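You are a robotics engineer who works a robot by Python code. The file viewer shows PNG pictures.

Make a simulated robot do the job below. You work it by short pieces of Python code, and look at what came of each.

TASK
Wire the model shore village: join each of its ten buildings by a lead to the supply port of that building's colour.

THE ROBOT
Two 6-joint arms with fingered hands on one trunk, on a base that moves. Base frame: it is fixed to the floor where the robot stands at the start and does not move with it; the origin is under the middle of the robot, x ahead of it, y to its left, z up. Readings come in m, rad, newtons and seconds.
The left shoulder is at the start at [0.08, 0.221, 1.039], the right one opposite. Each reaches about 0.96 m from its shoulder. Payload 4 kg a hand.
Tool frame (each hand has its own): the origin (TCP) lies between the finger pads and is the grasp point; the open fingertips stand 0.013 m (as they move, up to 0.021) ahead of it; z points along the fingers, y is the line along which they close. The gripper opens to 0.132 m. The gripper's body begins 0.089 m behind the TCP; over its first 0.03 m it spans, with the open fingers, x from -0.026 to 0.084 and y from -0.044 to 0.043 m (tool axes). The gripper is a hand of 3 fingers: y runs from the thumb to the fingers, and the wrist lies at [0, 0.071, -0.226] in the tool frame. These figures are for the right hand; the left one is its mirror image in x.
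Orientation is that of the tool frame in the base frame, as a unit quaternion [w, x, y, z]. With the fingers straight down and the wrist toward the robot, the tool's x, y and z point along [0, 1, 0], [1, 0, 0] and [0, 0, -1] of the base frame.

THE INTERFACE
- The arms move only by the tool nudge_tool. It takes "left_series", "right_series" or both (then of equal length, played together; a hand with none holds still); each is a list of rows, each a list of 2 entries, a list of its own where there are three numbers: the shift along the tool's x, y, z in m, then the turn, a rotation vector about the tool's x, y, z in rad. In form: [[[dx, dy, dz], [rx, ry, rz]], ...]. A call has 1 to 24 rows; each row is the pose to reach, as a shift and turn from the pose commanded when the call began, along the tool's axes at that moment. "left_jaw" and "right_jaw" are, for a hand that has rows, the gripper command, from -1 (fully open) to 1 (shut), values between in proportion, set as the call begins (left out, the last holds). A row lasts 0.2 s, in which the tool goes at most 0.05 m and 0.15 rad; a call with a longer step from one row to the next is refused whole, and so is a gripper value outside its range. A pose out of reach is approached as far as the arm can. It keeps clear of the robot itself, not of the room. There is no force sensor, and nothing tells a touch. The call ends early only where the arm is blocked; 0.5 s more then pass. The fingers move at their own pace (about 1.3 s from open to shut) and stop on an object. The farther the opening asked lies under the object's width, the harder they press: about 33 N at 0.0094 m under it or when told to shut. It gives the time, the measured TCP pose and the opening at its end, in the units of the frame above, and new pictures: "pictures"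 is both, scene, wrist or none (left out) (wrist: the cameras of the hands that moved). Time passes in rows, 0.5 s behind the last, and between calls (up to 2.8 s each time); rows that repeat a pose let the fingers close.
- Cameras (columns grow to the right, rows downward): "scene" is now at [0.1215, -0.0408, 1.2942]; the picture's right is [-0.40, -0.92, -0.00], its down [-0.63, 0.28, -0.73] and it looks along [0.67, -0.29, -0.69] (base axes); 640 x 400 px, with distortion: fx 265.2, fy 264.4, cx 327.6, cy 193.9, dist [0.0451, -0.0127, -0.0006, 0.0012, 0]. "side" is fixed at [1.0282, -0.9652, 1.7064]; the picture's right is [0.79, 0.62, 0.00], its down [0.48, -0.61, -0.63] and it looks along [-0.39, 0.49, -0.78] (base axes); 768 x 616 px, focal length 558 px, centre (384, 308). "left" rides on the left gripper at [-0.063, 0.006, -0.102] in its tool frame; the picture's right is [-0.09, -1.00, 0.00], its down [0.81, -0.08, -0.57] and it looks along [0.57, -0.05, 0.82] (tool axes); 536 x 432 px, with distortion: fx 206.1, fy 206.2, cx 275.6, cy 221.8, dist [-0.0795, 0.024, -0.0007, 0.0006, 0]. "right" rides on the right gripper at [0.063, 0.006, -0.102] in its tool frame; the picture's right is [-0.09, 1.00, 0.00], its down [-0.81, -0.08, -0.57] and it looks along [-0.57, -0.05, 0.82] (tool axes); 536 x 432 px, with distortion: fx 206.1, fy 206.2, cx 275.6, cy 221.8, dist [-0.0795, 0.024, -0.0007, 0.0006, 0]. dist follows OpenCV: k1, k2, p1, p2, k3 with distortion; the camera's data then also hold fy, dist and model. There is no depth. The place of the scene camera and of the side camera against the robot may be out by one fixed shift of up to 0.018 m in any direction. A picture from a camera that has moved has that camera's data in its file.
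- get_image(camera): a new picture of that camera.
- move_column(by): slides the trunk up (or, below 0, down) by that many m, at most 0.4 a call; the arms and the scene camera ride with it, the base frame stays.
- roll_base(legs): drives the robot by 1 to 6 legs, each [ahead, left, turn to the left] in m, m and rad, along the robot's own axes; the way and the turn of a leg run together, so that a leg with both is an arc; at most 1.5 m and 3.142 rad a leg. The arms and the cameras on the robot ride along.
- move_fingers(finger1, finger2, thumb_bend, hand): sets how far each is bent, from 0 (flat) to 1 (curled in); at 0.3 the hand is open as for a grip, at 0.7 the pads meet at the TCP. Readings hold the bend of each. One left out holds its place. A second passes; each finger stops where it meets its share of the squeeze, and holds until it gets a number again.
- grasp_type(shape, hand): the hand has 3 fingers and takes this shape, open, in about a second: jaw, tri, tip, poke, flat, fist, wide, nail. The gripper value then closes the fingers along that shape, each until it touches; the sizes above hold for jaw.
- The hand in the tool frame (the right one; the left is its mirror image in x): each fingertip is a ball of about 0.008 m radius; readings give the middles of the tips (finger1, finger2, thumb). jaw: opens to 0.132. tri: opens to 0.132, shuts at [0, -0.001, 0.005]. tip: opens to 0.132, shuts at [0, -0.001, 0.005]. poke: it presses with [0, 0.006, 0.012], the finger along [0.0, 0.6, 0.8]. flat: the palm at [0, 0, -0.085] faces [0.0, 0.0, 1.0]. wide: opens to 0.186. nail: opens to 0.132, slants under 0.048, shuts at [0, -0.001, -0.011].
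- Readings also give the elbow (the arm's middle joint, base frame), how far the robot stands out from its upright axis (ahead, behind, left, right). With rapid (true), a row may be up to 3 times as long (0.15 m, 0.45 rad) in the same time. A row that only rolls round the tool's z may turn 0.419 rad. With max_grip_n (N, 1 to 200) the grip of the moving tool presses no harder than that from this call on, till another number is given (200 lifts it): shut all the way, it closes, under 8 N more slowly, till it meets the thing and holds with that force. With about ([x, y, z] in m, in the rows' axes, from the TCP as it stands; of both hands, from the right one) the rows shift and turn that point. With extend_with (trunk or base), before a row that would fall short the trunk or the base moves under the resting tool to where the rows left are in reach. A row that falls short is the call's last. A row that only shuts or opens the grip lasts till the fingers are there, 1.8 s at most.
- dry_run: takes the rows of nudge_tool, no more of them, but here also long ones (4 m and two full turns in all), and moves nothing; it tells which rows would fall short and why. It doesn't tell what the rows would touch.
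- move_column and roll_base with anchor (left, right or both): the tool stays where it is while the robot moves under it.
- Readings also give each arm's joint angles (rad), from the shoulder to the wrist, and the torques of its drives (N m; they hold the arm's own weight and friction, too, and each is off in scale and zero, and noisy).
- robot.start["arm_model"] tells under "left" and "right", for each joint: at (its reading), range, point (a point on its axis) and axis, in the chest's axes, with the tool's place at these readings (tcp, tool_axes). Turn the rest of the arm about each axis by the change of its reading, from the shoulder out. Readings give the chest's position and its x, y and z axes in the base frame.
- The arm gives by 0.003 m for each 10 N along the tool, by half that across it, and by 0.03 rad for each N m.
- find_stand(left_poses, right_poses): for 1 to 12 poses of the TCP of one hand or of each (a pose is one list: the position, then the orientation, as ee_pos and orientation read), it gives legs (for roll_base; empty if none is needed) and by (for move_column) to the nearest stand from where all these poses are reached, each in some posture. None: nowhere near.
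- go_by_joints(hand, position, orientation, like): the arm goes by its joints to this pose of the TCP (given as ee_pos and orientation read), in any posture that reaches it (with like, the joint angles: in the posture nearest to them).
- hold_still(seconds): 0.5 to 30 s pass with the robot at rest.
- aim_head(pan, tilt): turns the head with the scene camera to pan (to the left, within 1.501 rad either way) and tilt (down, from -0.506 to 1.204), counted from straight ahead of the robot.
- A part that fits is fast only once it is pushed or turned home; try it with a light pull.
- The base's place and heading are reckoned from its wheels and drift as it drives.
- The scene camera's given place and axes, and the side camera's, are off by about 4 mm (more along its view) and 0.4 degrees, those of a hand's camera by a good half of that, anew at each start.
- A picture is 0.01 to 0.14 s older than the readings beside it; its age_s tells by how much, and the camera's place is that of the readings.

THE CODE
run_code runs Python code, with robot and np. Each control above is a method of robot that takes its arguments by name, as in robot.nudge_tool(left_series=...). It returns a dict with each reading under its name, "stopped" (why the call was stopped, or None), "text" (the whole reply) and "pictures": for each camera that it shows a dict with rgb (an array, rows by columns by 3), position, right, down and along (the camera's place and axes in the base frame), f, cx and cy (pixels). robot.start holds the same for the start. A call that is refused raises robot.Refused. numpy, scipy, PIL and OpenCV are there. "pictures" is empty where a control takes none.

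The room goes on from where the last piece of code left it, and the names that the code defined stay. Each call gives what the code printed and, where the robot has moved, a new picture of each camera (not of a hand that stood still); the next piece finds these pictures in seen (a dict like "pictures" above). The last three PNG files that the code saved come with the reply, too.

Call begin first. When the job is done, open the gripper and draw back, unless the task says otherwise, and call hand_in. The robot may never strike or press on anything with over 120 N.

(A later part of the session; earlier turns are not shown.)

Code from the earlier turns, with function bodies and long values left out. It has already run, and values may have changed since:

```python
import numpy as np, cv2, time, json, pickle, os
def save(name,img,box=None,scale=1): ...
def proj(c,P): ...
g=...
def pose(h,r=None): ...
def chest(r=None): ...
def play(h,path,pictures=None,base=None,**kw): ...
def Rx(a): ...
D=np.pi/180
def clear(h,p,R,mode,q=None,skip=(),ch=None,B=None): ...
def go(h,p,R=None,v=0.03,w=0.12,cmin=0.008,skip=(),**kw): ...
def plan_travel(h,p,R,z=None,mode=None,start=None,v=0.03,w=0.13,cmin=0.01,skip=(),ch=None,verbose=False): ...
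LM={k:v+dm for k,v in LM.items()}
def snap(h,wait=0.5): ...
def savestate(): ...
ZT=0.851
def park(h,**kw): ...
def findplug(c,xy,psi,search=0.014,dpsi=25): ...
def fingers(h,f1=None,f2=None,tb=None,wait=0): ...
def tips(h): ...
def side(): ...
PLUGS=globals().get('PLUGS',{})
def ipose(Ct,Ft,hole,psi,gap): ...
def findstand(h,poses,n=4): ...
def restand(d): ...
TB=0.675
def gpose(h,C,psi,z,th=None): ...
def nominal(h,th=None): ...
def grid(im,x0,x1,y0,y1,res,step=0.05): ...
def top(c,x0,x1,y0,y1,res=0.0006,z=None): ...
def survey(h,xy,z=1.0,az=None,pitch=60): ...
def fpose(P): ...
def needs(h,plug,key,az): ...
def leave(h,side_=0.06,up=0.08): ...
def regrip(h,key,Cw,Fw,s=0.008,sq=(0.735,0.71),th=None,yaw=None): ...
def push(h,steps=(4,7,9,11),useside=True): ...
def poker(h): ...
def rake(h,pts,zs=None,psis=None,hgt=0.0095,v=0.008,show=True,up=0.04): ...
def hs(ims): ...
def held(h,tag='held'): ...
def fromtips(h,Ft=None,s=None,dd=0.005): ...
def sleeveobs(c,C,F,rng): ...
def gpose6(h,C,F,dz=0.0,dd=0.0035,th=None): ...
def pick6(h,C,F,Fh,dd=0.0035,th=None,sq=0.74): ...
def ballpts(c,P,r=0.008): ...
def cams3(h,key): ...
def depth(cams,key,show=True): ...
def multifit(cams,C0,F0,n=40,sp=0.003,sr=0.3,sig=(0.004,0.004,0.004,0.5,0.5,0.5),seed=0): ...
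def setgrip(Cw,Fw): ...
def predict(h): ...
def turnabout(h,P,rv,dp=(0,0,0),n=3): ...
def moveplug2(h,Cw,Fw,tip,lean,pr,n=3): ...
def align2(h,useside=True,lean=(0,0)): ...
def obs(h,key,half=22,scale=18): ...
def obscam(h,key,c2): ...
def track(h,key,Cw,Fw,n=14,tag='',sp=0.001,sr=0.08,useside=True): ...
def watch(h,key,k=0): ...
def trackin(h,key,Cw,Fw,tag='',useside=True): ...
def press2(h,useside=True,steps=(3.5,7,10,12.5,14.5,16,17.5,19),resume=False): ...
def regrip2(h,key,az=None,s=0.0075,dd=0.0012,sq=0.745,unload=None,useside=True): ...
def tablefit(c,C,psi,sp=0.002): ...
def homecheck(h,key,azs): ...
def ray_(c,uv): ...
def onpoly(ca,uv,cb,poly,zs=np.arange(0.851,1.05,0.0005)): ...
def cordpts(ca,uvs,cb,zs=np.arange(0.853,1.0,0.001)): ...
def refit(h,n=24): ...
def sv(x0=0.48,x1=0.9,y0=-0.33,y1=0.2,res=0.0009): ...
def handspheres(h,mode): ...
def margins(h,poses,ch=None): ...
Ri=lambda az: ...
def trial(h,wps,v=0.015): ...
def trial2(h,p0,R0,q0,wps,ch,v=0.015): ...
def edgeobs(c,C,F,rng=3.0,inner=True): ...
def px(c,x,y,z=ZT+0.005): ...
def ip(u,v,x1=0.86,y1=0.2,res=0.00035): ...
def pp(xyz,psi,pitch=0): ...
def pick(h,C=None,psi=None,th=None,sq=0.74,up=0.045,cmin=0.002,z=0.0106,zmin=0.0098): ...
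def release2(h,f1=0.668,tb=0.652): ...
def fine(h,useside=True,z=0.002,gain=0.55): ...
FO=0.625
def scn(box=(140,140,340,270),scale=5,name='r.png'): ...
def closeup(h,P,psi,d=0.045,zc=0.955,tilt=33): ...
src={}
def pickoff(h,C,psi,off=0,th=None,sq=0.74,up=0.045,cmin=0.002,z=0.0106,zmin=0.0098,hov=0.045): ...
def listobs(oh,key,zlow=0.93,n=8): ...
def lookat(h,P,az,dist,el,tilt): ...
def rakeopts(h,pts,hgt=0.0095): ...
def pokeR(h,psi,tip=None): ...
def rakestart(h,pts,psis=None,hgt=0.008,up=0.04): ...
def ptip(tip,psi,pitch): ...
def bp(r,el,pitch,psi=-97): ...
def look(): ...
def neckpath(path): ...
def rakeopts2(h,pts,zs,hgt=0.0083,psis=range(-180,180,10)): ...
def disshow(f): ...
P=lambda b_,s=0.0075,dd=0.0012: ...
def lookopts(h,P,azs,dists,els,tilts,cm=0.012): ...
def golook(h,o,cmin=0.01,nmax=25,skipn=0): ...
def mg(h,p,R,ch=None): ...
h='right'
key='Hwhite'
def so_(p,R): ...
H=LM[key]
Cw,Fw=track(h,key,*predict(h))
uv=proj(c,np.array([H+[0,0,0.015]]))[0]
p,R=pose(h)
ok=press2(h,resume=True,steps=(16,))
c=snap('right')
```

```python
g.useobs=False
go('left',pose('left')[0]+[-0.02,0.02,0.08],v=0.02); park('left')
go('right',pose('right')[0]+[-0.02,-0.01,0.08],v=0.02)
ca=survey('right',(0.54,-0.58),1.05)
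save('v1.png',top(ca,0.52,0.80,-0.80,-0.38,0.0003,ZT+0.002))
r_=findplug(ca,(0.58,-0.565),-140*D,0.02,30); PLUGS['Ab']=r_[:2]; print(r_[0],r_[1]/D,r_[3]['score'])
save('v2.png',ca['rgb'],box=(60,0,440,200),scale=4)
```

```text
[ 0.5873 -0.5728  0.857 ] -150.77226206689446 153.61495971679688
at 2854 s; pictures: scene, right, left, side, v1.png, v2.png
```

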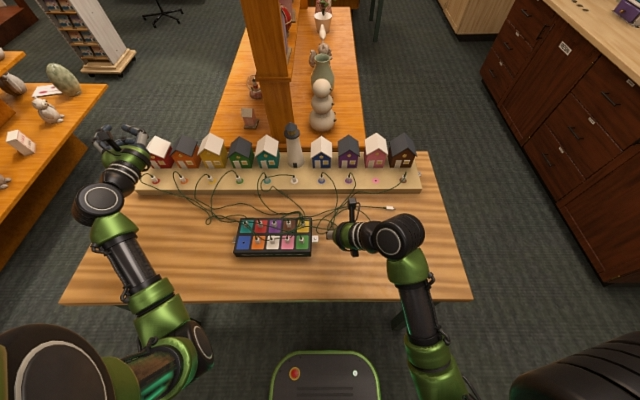

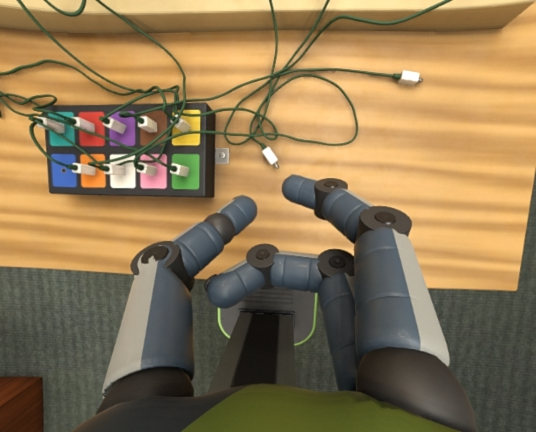

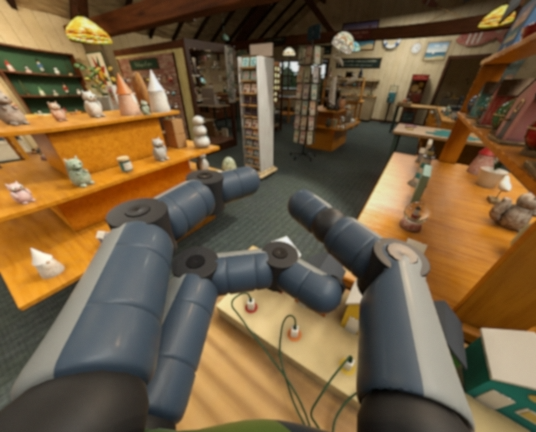

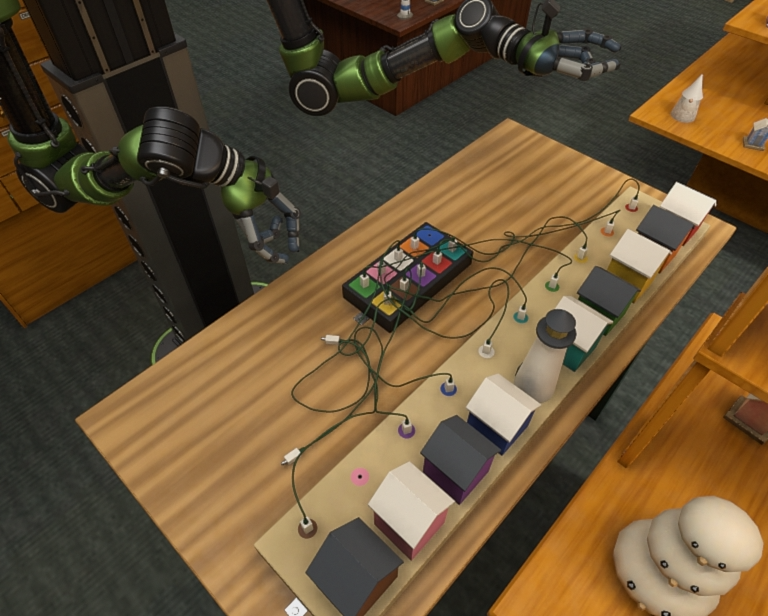

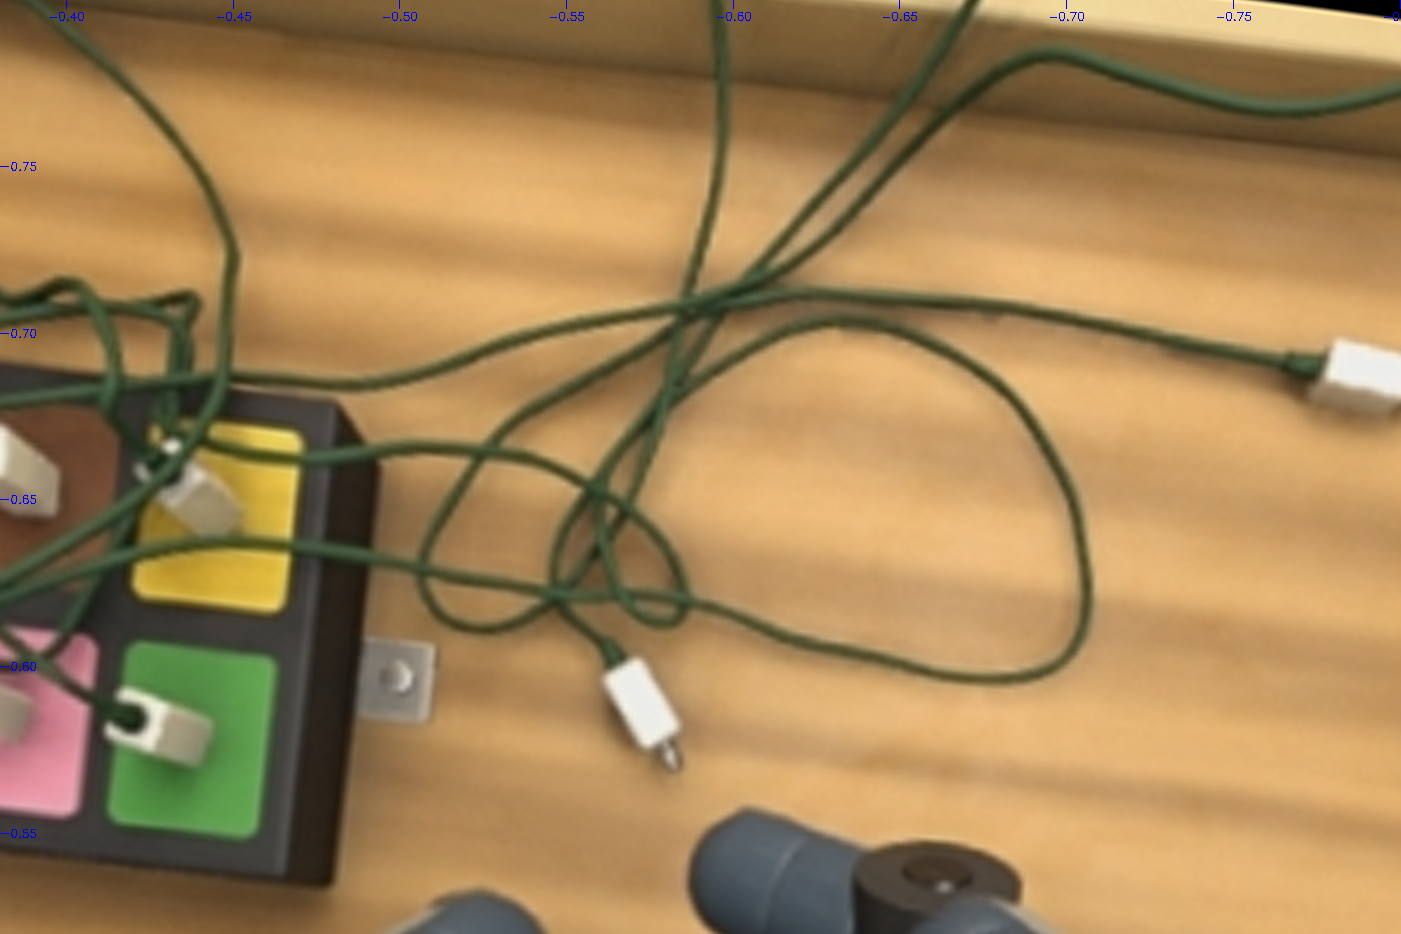

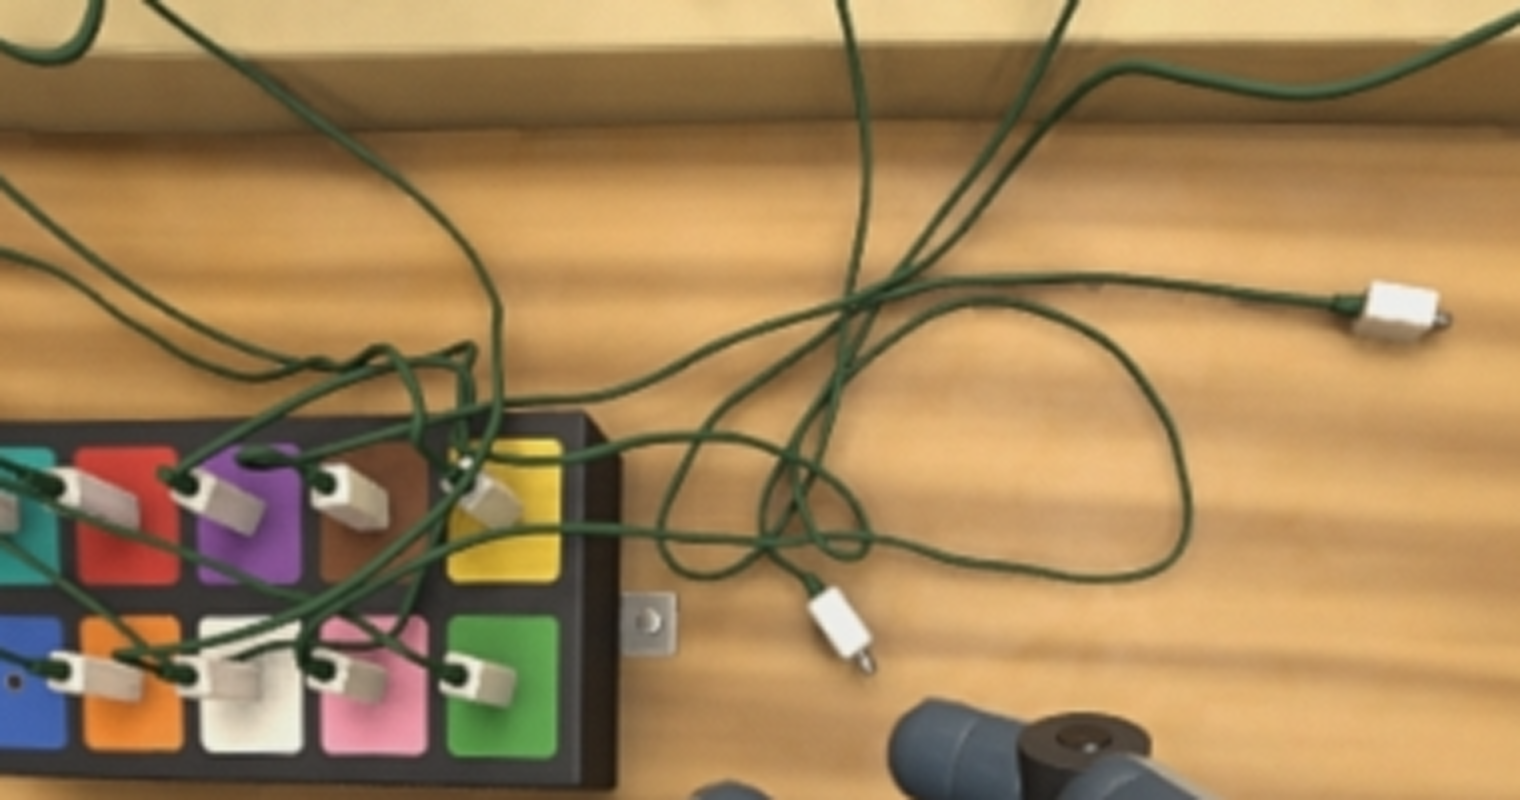

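```python
savestate()
r_=findplug(ca,(0.686,-0.785),-103*D,0.02,30); PLUGS['E1']=r_[:2]; print(r_[0],r_[1]/D,r_[3]['score'])
h='left'; Ct,Ft=nominal(h)
CA,pA=PLUGS['Ab']; CE,pE=PLUGS['E1']
PA=[gpose(h,CA,pA,0.0107),gpose(h,CA,pA,0.05)]
PE=[gpose(h,CE,pE,0.0107),gpose(h,CE,pE,0.08)]
print('Ab',findstand(h,PA,4)); print('E1',findstand(h,PE,4))
for az in (-10,10,30):
    PS=[ipose(Ct,Ft,LM['Sblue'],az*D,-0.01),ipose(Ct,Ft,LM['Sblue'],az*D,0.08)]
    print(az,'clear',clear(h,*PS[0],'pinch',skip=('supply',)),'E1+S',findstand(h,PE+PS,3))
print('Ab+E1',findstand(h,PA+PE,3))
for o_ in (-10,0,10): print(o_,clear(h,*gpose(h,CA,pA+o_*D,0.0107),'pinch',skip=('table',)),clear(h,*gpose(h,CE,pE+o_*D,0.0107),'pinch',skip=('table',)))
```

```text
[ 0.6842 -0.7852  0.857 ] -103.27297827452091 145.28939819335938
Ab [(-0.227, 0.37, array([-0.   , -0.285, -0.   ]), 1.457), (-0.227, 0.39, array([-0.031, -0.285, -0.   ]), 1.457), (-0.227, 0.37, array([ 0.009, -0.285, -0.   ]), 1.457), (-0.22, 0.41, array([-0.031, -0.335, -0.   ]), 1.457)]
E1 [(-0.312, 0.54, array([ 0.   ,  0.   , -0.077]), 1.38), (-0.308, 0.68, array([ 0.   ,  0.   , -0.117]), 1.34), (-0.304, 0.79, array([ 0.   ,  0.   , -0.157]), 1.3), (-0.292, 0.33, array([ 0.   ,  0.   , -0.037]), 1.42)]
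-10 clear (0.005154602140389063, 'Sorange', 17) E1+S [(-0.292, 0.33, array([ 0.   ,  0.   , -0.037]), 1.42), (-0.265, 0.36, array([ 0.009, -0.035, -0.   ]), 1.457), (-0.257, 0.39, array([-0.   , -0.085, -0.   ]), 1.457)]
10 clear (-0.006267761318996875, 'Sorange', 17) E1+S [(-0.265, 0.36, array([ 0.009, -0.035, -0.   ]), 1.457), (-0.257, 0.46, array([-0.   , -0.085, -0.   ]), 1.457), (-0.257, 0.45, array([ 0.009, -0.085, -0.   ]), 1.457)]
30 clear (-0.00714945010244965, 'Sorange', 17) E1+S [(-0.265, 0.36, array([ 0.009, -0.035, -0.   ]), 1.457), (-0.257, 0.41, array([-0.   , -0.085, -0.   ]), 1.457), (-0.257, 0.39, array([ 0.009, -0.085, -0.   ]), 1.457)]
Ab+E1 [(-0.227, 0.37, array([-0.   , -0.285, -0.   ]), 1.457), (-0.227, 0.38, array([-0.031, -0.285, -0.   ]), 1.457), (-0.227, 0.37, array([ 0.009, -0.285, -0.   ]), 1.457)]
-10 (0.01115816435212004, 'supply', 23) (0.0026360610002141745, 'base', 18)
0 (0.003279238053730208, 'supply', 23) (0.007762895517186608, 'base', 18)
10 (-0.010184548890634453, 'Syellow', 23) (0.014339508592618195, 'base', 18)
at 2854 s; pictures: none, as the robot has not moved
```

```python
c0,Rc=chest()
for d in ([0,0,0],[0,0,-0.04],[0,0,-0.08],[0,-0.05,-0.04],[0,-0.08,0],[0,-0.08,-0.04]):
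    ch=(c0+Rc@np.array(d),Rc)
    print(d,[mg(h,*gpose(h,CE,pE+o_*D,0.0107),ch) for o_ in (0,6)],[mg(h,*gpose(h,CE,pE+o_*D,0.12),ch) for o_ in (6,)],[mg(h,*ipose(Ct,Ft,LM['Sblue'],a*D,-0.01),ch) for a in (-35,-25,-15)],[mg(h,*ipose(Ct,Ft,LM['Sblue'],a*D,0.1),ch) for a in (-25,)])
for a in (-45,-35,-25,-15):
    p,R=ipose(Ct,Ft,LM['Sblue'],a*D,-0.01); print(a,clear(h,p,R,'pinch',skip=('supply',)),clear(h,p,R,'pinch'))
```

```text
[0, 0, 0] [None, (0.28, 0.31)] [(0.96, 1.0)] [(0.17, 1.6), (0.35, 1.69), (0.57, 1.77)] [(0.28, 2.02)]
[0, 0, -0.04] [(0.61, 0.64), (0.67, 0.71)] [(0.96, 1.11)] [(0.14, 1.73), (0.33, 1.82), (0.54, 1.9)] [(0.26, 2.12)]
[0, 0, -0.08] [(0.81, 0.85), (0.86, 0.89)] [(0.86, 1.19)] [(0.12, 1.84), (0.3, 1.94), (0.52, 2.02)] [(0.24, 2.21)]
[0, -0.05, -0.04] [(0.85, 0.88), (0.89, 0.93)] [(0.91, 1.26)] [(0.04, 1.64), (0.21, 1.74), (0.41, 1.83)] [(0.15, 2.04)]
[0, -0.08, 0] [(0.76, 0.79), (0.81, 0.85)] [(1.0, 1.24)] [(0.02, 1.44), (0.18, 1.55), (0.36, 1.65)] [(0.11, 1.88)]
[0, -0.08, -0.04] [(0.93, 0.98), (0.99, 1.02)] [(0.89, 1.34)] [(-0.01, 1.57), (0.15, 1.68), (0.34, 1.78)] [(0.09, 1.98)]
-45 (0.023019066289794318, 'Sorange', 15) (0.00641527189096492, 'supply', 0)
-35 (0.01874131455637508, 'Sorange', 16) (0.00641527189096492, 'supply', 0)
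-25 (0.013995359943884357, 'Sorange', 16) (0.00641527189096492, 'supply', 0)
-15 (0.008389331643185671, 'Sorange', 17) (0.00641527189096492, 'supply', 0)
at 2854 s; pictures: none, as the robot has not moved
```

```python
park('right'); restand([0,0,-0.06])
h='left'; g.useobs=False
fingers(h,FO,None,TB)
path,k=plan_travel(h,*gpose(h,CE,pE+7*D,0.08),cmin=0.02); print(k if path else k[:4], path and len(path))
```

```text
stand [-0.748  -0.1679  1.4003]
{'m': 0.553, 'c': (0.0423, 'Syellow', 23), 'a': 0.217, 'q': array([-0.6266,  0.6362,  0.    ,  1.0681, -0.2265, -0.9931, -1.7677])} 33
at 2862 s; pictures: scene, right, left, side
```

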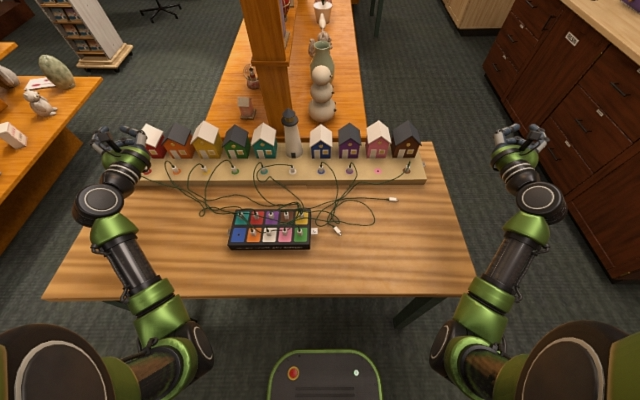

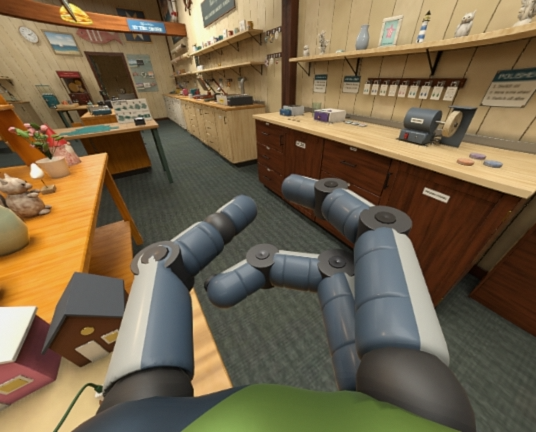

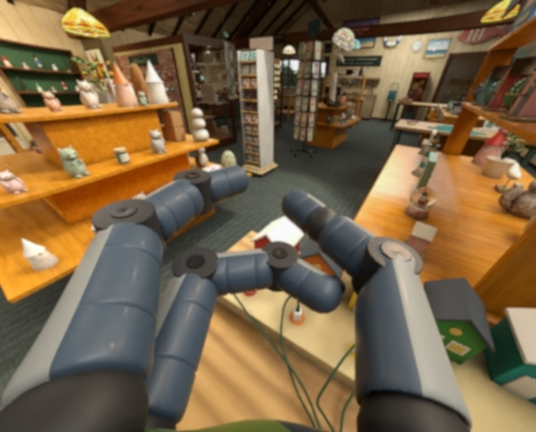

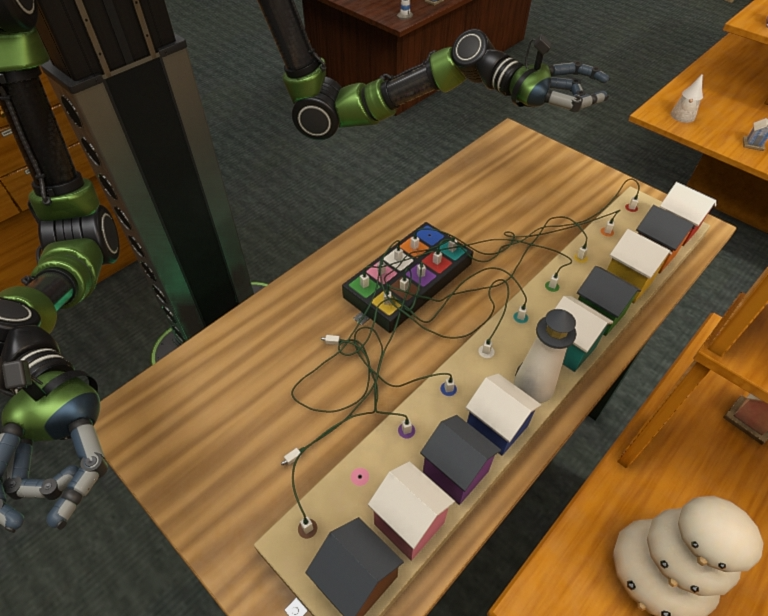

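```python
path,k=plan_travel(h,*gpose(h,CE,pE+7*D,0.08),z=1.10,cmin=0.03); print(k if path else k[:4], path and len(path))
play(h,path)
pickoff(h,CE,pE,off=5,up=0.03)
```

```text
{'m': 0.477, 'c': (0.0571, 'base', 17), 'a': 0.165, 'q': array([-0.6266,  0.6362,  0.    ,  1.0681, -0.2265, -0.9931, -1.7677])} 36
plug [ 0.6837 -0.7833  0.857 ] -104.16829631667412 122.36836242675781
tips [[1.0, 20.8, -3.9], [-5.6, -15.2, -4.3]] sc 32 hz 10.4 err 0.4 0.8 -0.1 [0.62, 1.0, 0.67]
bend [0.72, 1.0, 0.67]
refit [23.5, 23.4, 23.3, 23.1, 23.1] [ 2.4 -0.2  0.2] [-3.6  2.7  0.1] tips [[-8.2, 12.9, -4.8], [-8.2, -11.7, -6.3]]
gap 24.6
at 2880 s; pictures: scene, left, side, p.png
```

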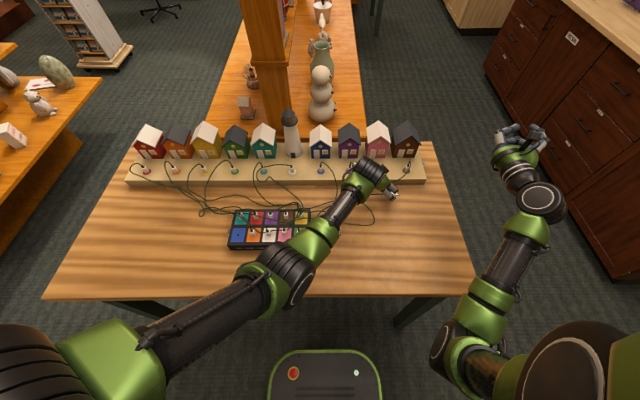

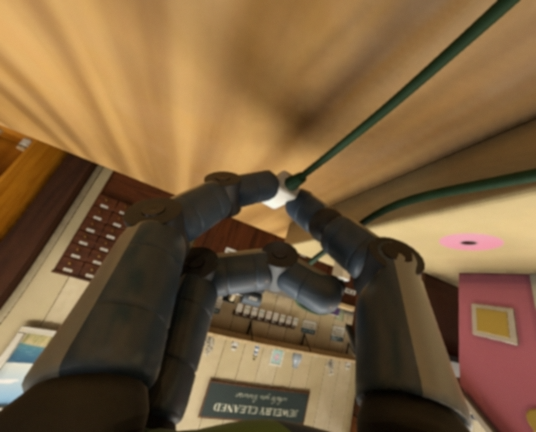

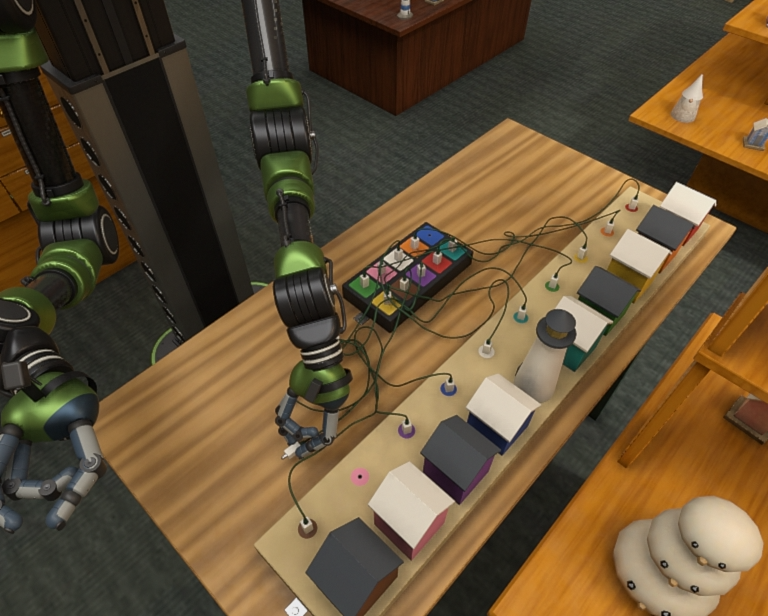

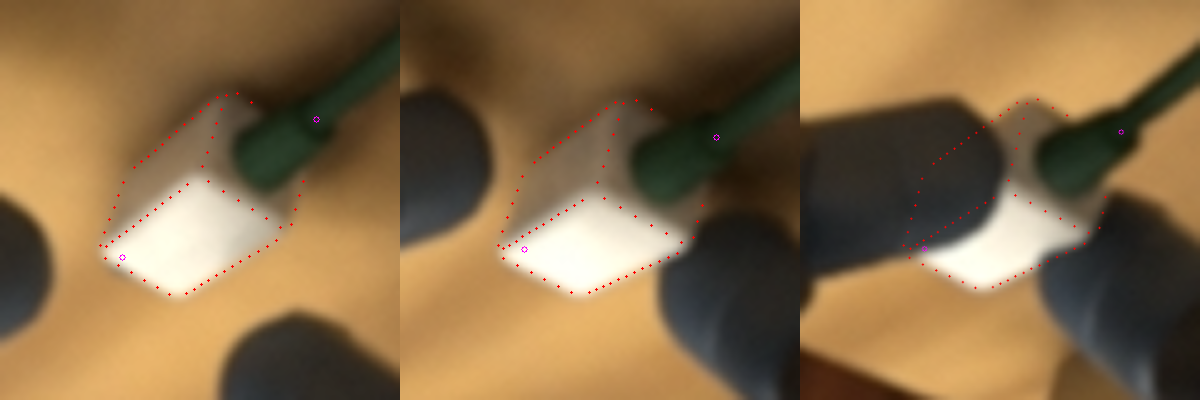

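```python
key='Sblue'; g.key=key; g.az=-25*D
g.Ct=g.Ct-g.Ft[:,0]*0.002
path,k=trial(h,[pp((0.665,-0.775,0.99),-104,0)],v=0.02); print(k)
st_=(path[-1][0],path[-1][1],k['q'])
p2,R2=ipose(g.Ct,g.Ft,np.array([0.68,-0.62,1.08]),-25*D,0)
path2,k2=plan_travel(h,p2,R2,z=0,start=st_,cmin=0.05); print(k2 if path2 else k2[:4]); 
if path2:
    for p_,R_ in path2[::3]:
        Cw=p_+R_@g.Ct; Fw=R_@g.Ft; print(Cw.round(3),'a',Fw[:,0].round(2),'d',Fw[:,2].round(2))
```

```text
{'m': 0.805, 'c': (0.0391, 'base', 18), 'a': 0.201, 'q': array([-0.6508,  0.5889,  0.    ,  1.3471, -0.229 , -1.2022, -1.8651])}
{'m': 0.549, 'c': (0.1186, 'houses', 18), 'a': 0.206, 'q': array([-0.3647,  0.1599,  0.    ,  2.0169,  0.8736, -1.0055,  1.6934])}
[ 0.665 -0.772  0.993] a [-0.18 -0.98  0.09] d [-0.03 -0.09 -1.  ]
[ 0.665 -0.761  1.002] a [ 0.04 -0.94  0.35] d [-0.12 -0.35 -0.93]
[ 0.665 -0.751  1.012] a [ 0.27 -0.79  0.55] d [-0.16 -0.6  -0.79]
[ 0.666 -0.74   1.022] a [ 0.5  -0.58  0.65] d [-0.15 -0.79 -0.59]
[ 0.667 -0.728  1.032] a [ 0.69 -0.32  0.65] d [-0.09 -0.93 -0.36]
[ 0.669 -0.716  1.043] a [ 0.84 -0.06  0.54] d [ 0.02 -0.99 -0.13]
[ 0.671 -0.703  1.053] a [0.93 0.17 0.34] d [ 0.16 -0.98  0.07]
[ 0.673 -0.69   1.062] a [0.94 0.34 0.07] d [ 0.32 -0.92  0.23]
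[ 0.675 -0.676  1.071] a [ 0.87  0.43 -0.23] d [ 0.48 -0.81  0.32]
[ 0.677 -0.662  1.08 ] a [ 0.74  0.43 -0.53] d [ 0.64 -0.69  0.34]
[ 0.678 -0.648  1.087] a [ 0.54  0.34 -0.77] d [ 0.77 -0.57  0.28]
[ 0.679 -0.634  1.095] a [ 0.29  0.2  -0.94] d [ 0.86 -0.48  0.17]
[ 0.68  -0.621  1.101] a [ 0.02  0.01 -1.  ] d [ 0.9  -0.43  0.02]
at 2880 s; pictures: none, as the robot has not moved
```

```python
play(h,path); s1=side()
play(h,path2[:20]); s2=side(); play(h,path2[20:]); s3=side()
tp=tips(h); print('gap',1000*np.linalg.norm(tp[0]-tp[2]))
save('v1.png',np.hstack([s['rgb'][220:520,240:500] for s in (s1,s2,s3)]),scale=2.4)
```

```text
gap 24.241493353339433
at 2891 s; pictures: scene, left, side, v1.png
```

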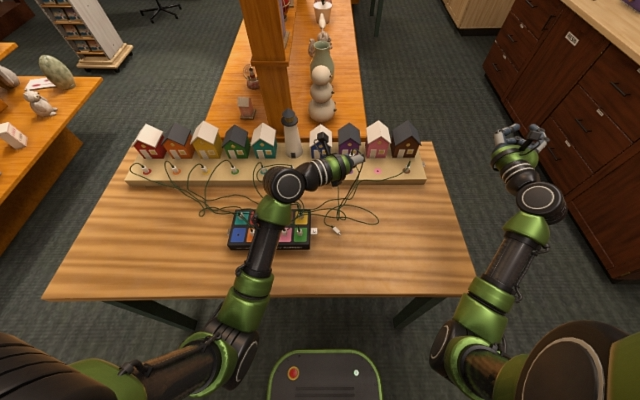

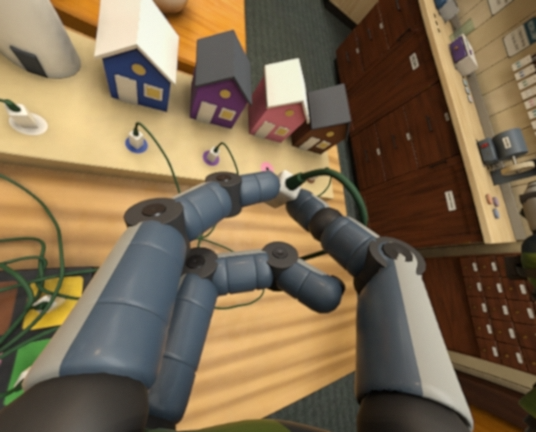

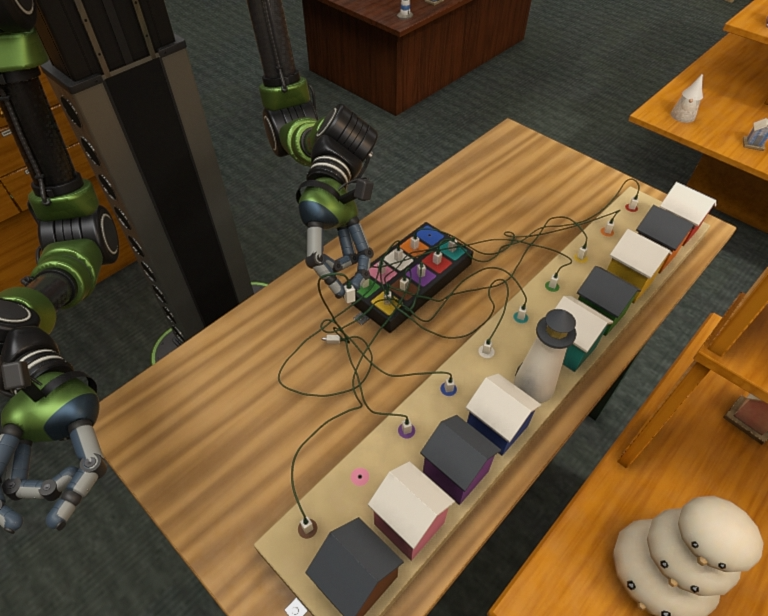

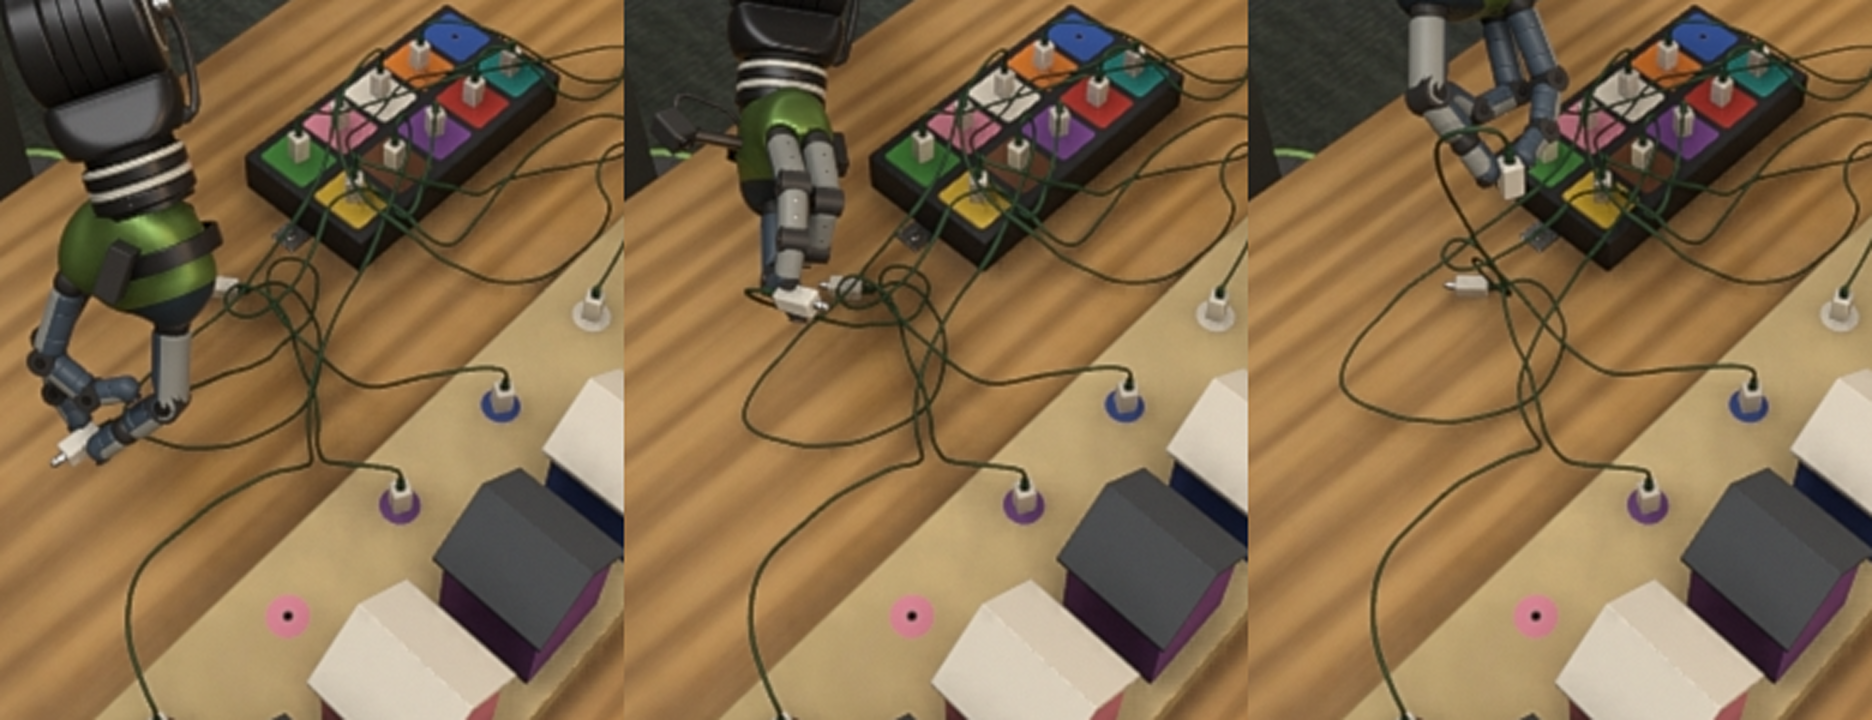

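```python
fingers('right',0.4,None,0.45)
o=lookopts('right',np.array([0.66,-0.56,0.92]),(30,50,70),(0.25,0.3),(20,30),(10,20,30),cm=0.04)
c=golook('right',o,cmin=0.03)
uv=proj(c,np.array([[0.66,-0.56,0.92]]))[0]; print(uv)
save('v1.png',c['rgb'],box=(int(uv[0]-130),max(0,int(uv[1]-110)),int(uv[0]+130),int(uv[1]+70)),scale=6)
save('v2.png',side()['rgb'],box=(270,250,470,450),scale=5)
```

```text
{'az': 30, 'dist': 0.25, 'el': 20, 't': 10, 'dy': -30, 'm': 0.67, 'cl': (0.056, 'table', 11), 'uv': array([-0.54, -0.36])}
off by [ 0.027  -0.0921  0.0581] [-0.0328 -0.0324 -0.1634]
[ 75.196  236.5784]
at 2904 s; pictures: scene, right, side, v1.png, v2.png
```

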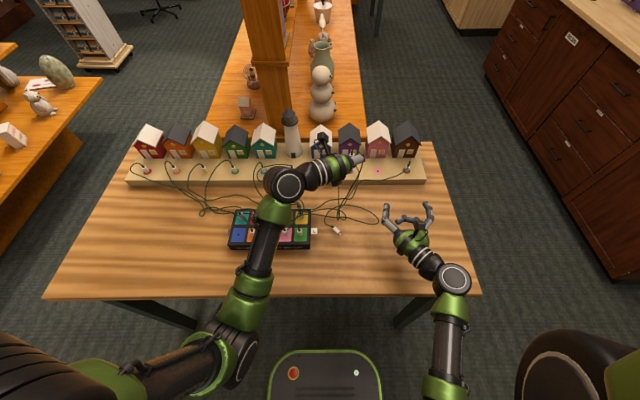

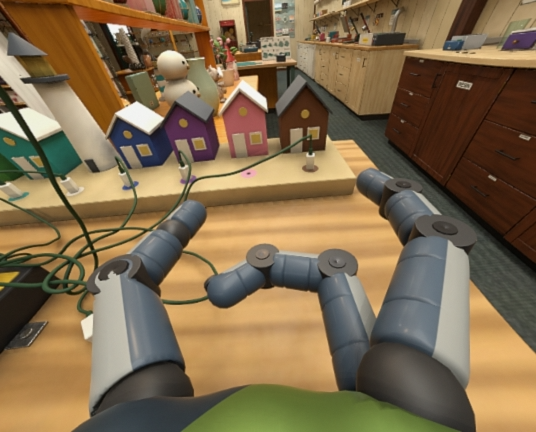

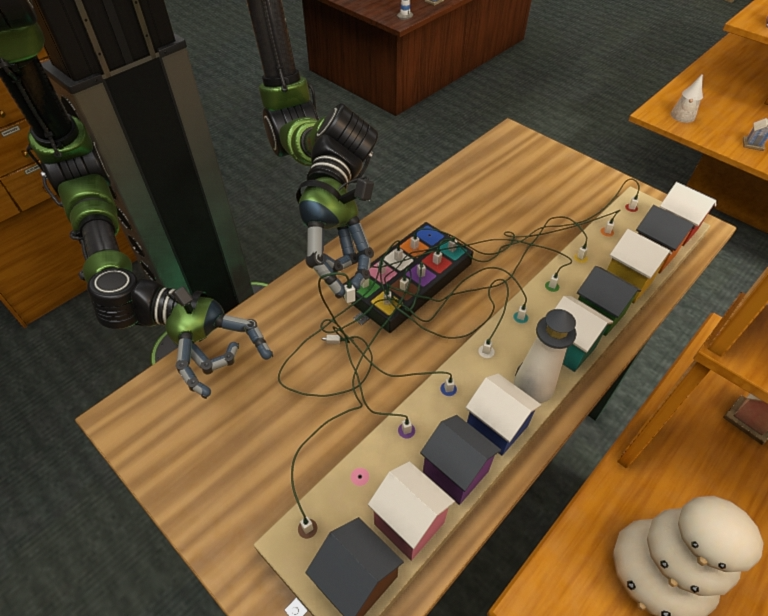

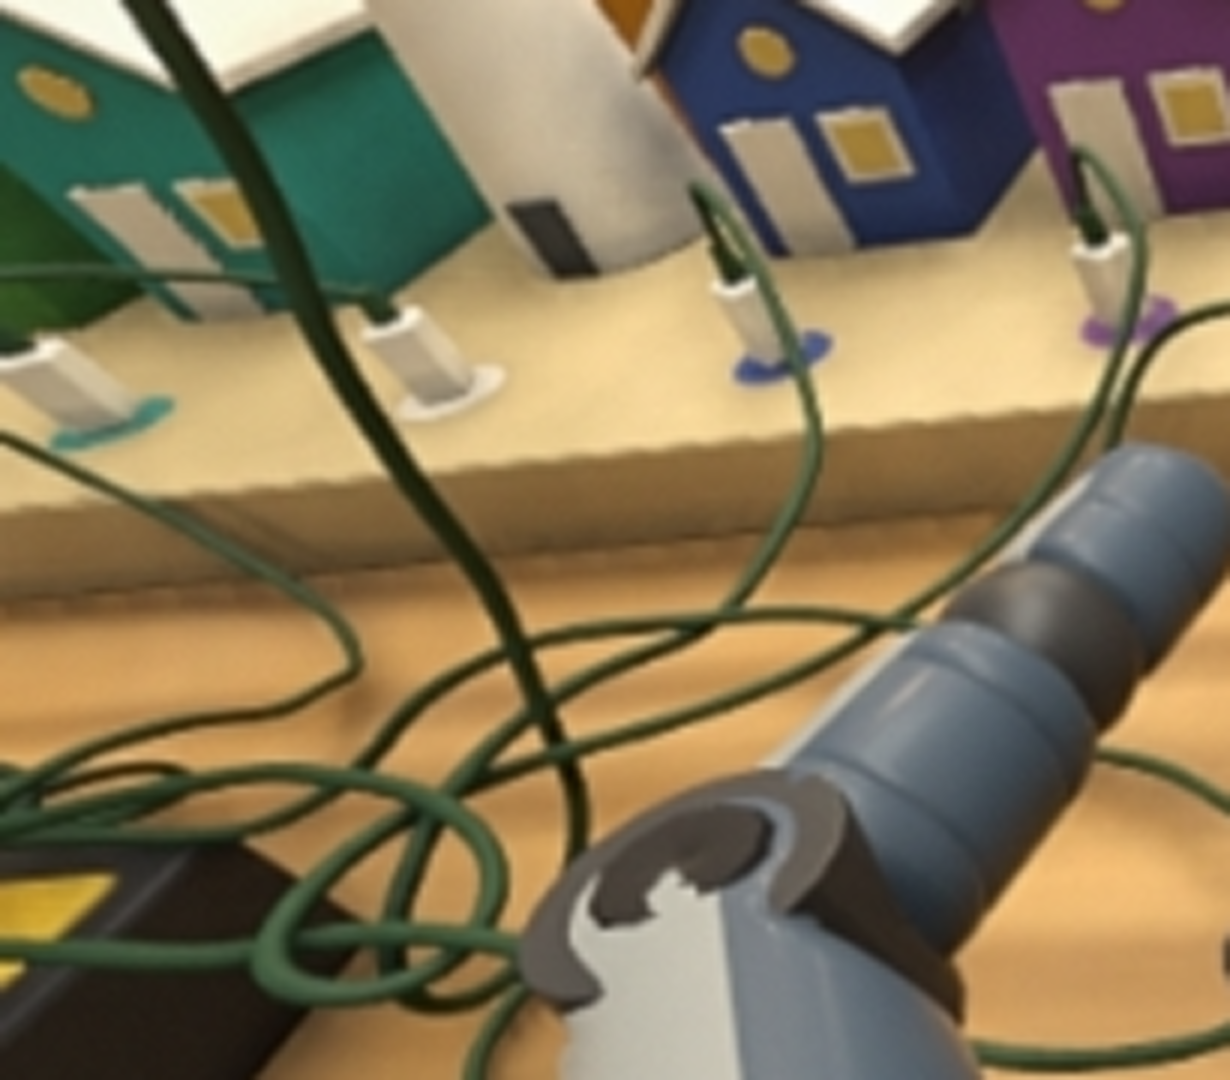

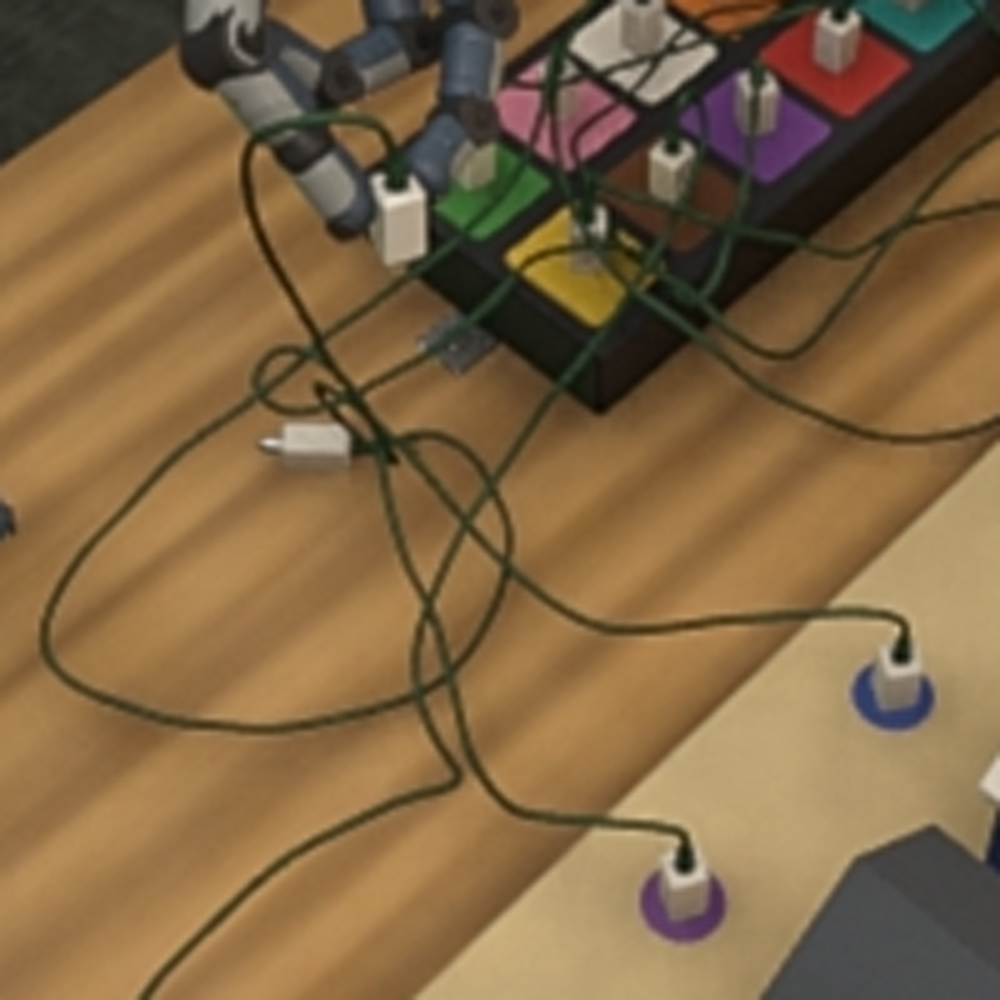

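```python
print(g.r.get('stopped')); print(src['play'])
wps=[ipose(g.Ct,g.Ft,np.array([0.69,-0.48,1.06]),-25*D,0),ipose(g.Ct,g.Ft,np.array([0.68,-0.40,1.04]),-25*D,0)]
path,k=trial(h,wps,v=0.012); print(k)
if k['m']>0.05 and k['c'][0]>0.03 and k['a']>0.03:
    play(h,path); tp=tips(h); print('gap',1000*np.linalg.norm(tp[0]-tp[2]))
save('v2.png',side()['rgb'],box=(270,200,500,450),scale=4.5)
save('v1.png',snap('right')['rgb'],box=(0,60,260,330),scale=4)
```

```text
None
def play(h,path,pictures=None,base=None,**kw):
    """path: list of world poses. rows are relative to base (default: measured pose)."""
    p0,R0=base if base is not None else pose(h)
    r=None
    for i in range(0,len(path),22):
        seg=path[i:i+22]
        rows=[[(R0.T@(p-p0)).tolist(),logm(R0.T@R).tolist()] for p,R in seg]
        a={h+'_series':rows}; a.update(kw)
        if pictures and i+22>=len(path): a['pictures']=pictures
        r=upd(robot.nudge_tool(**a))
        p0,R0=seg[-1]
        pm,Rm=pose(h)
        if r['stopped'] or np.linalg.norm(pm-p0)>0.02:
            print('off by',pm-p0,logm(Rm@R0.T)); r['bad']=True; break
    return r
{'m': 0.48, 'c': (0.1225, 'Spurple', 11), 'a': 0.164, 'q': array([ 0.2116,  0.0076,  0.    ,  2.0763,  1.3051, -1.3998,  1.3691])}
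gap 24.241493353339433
at 2912 s; pictures: scene, left, side, v2.png, v1.png
```

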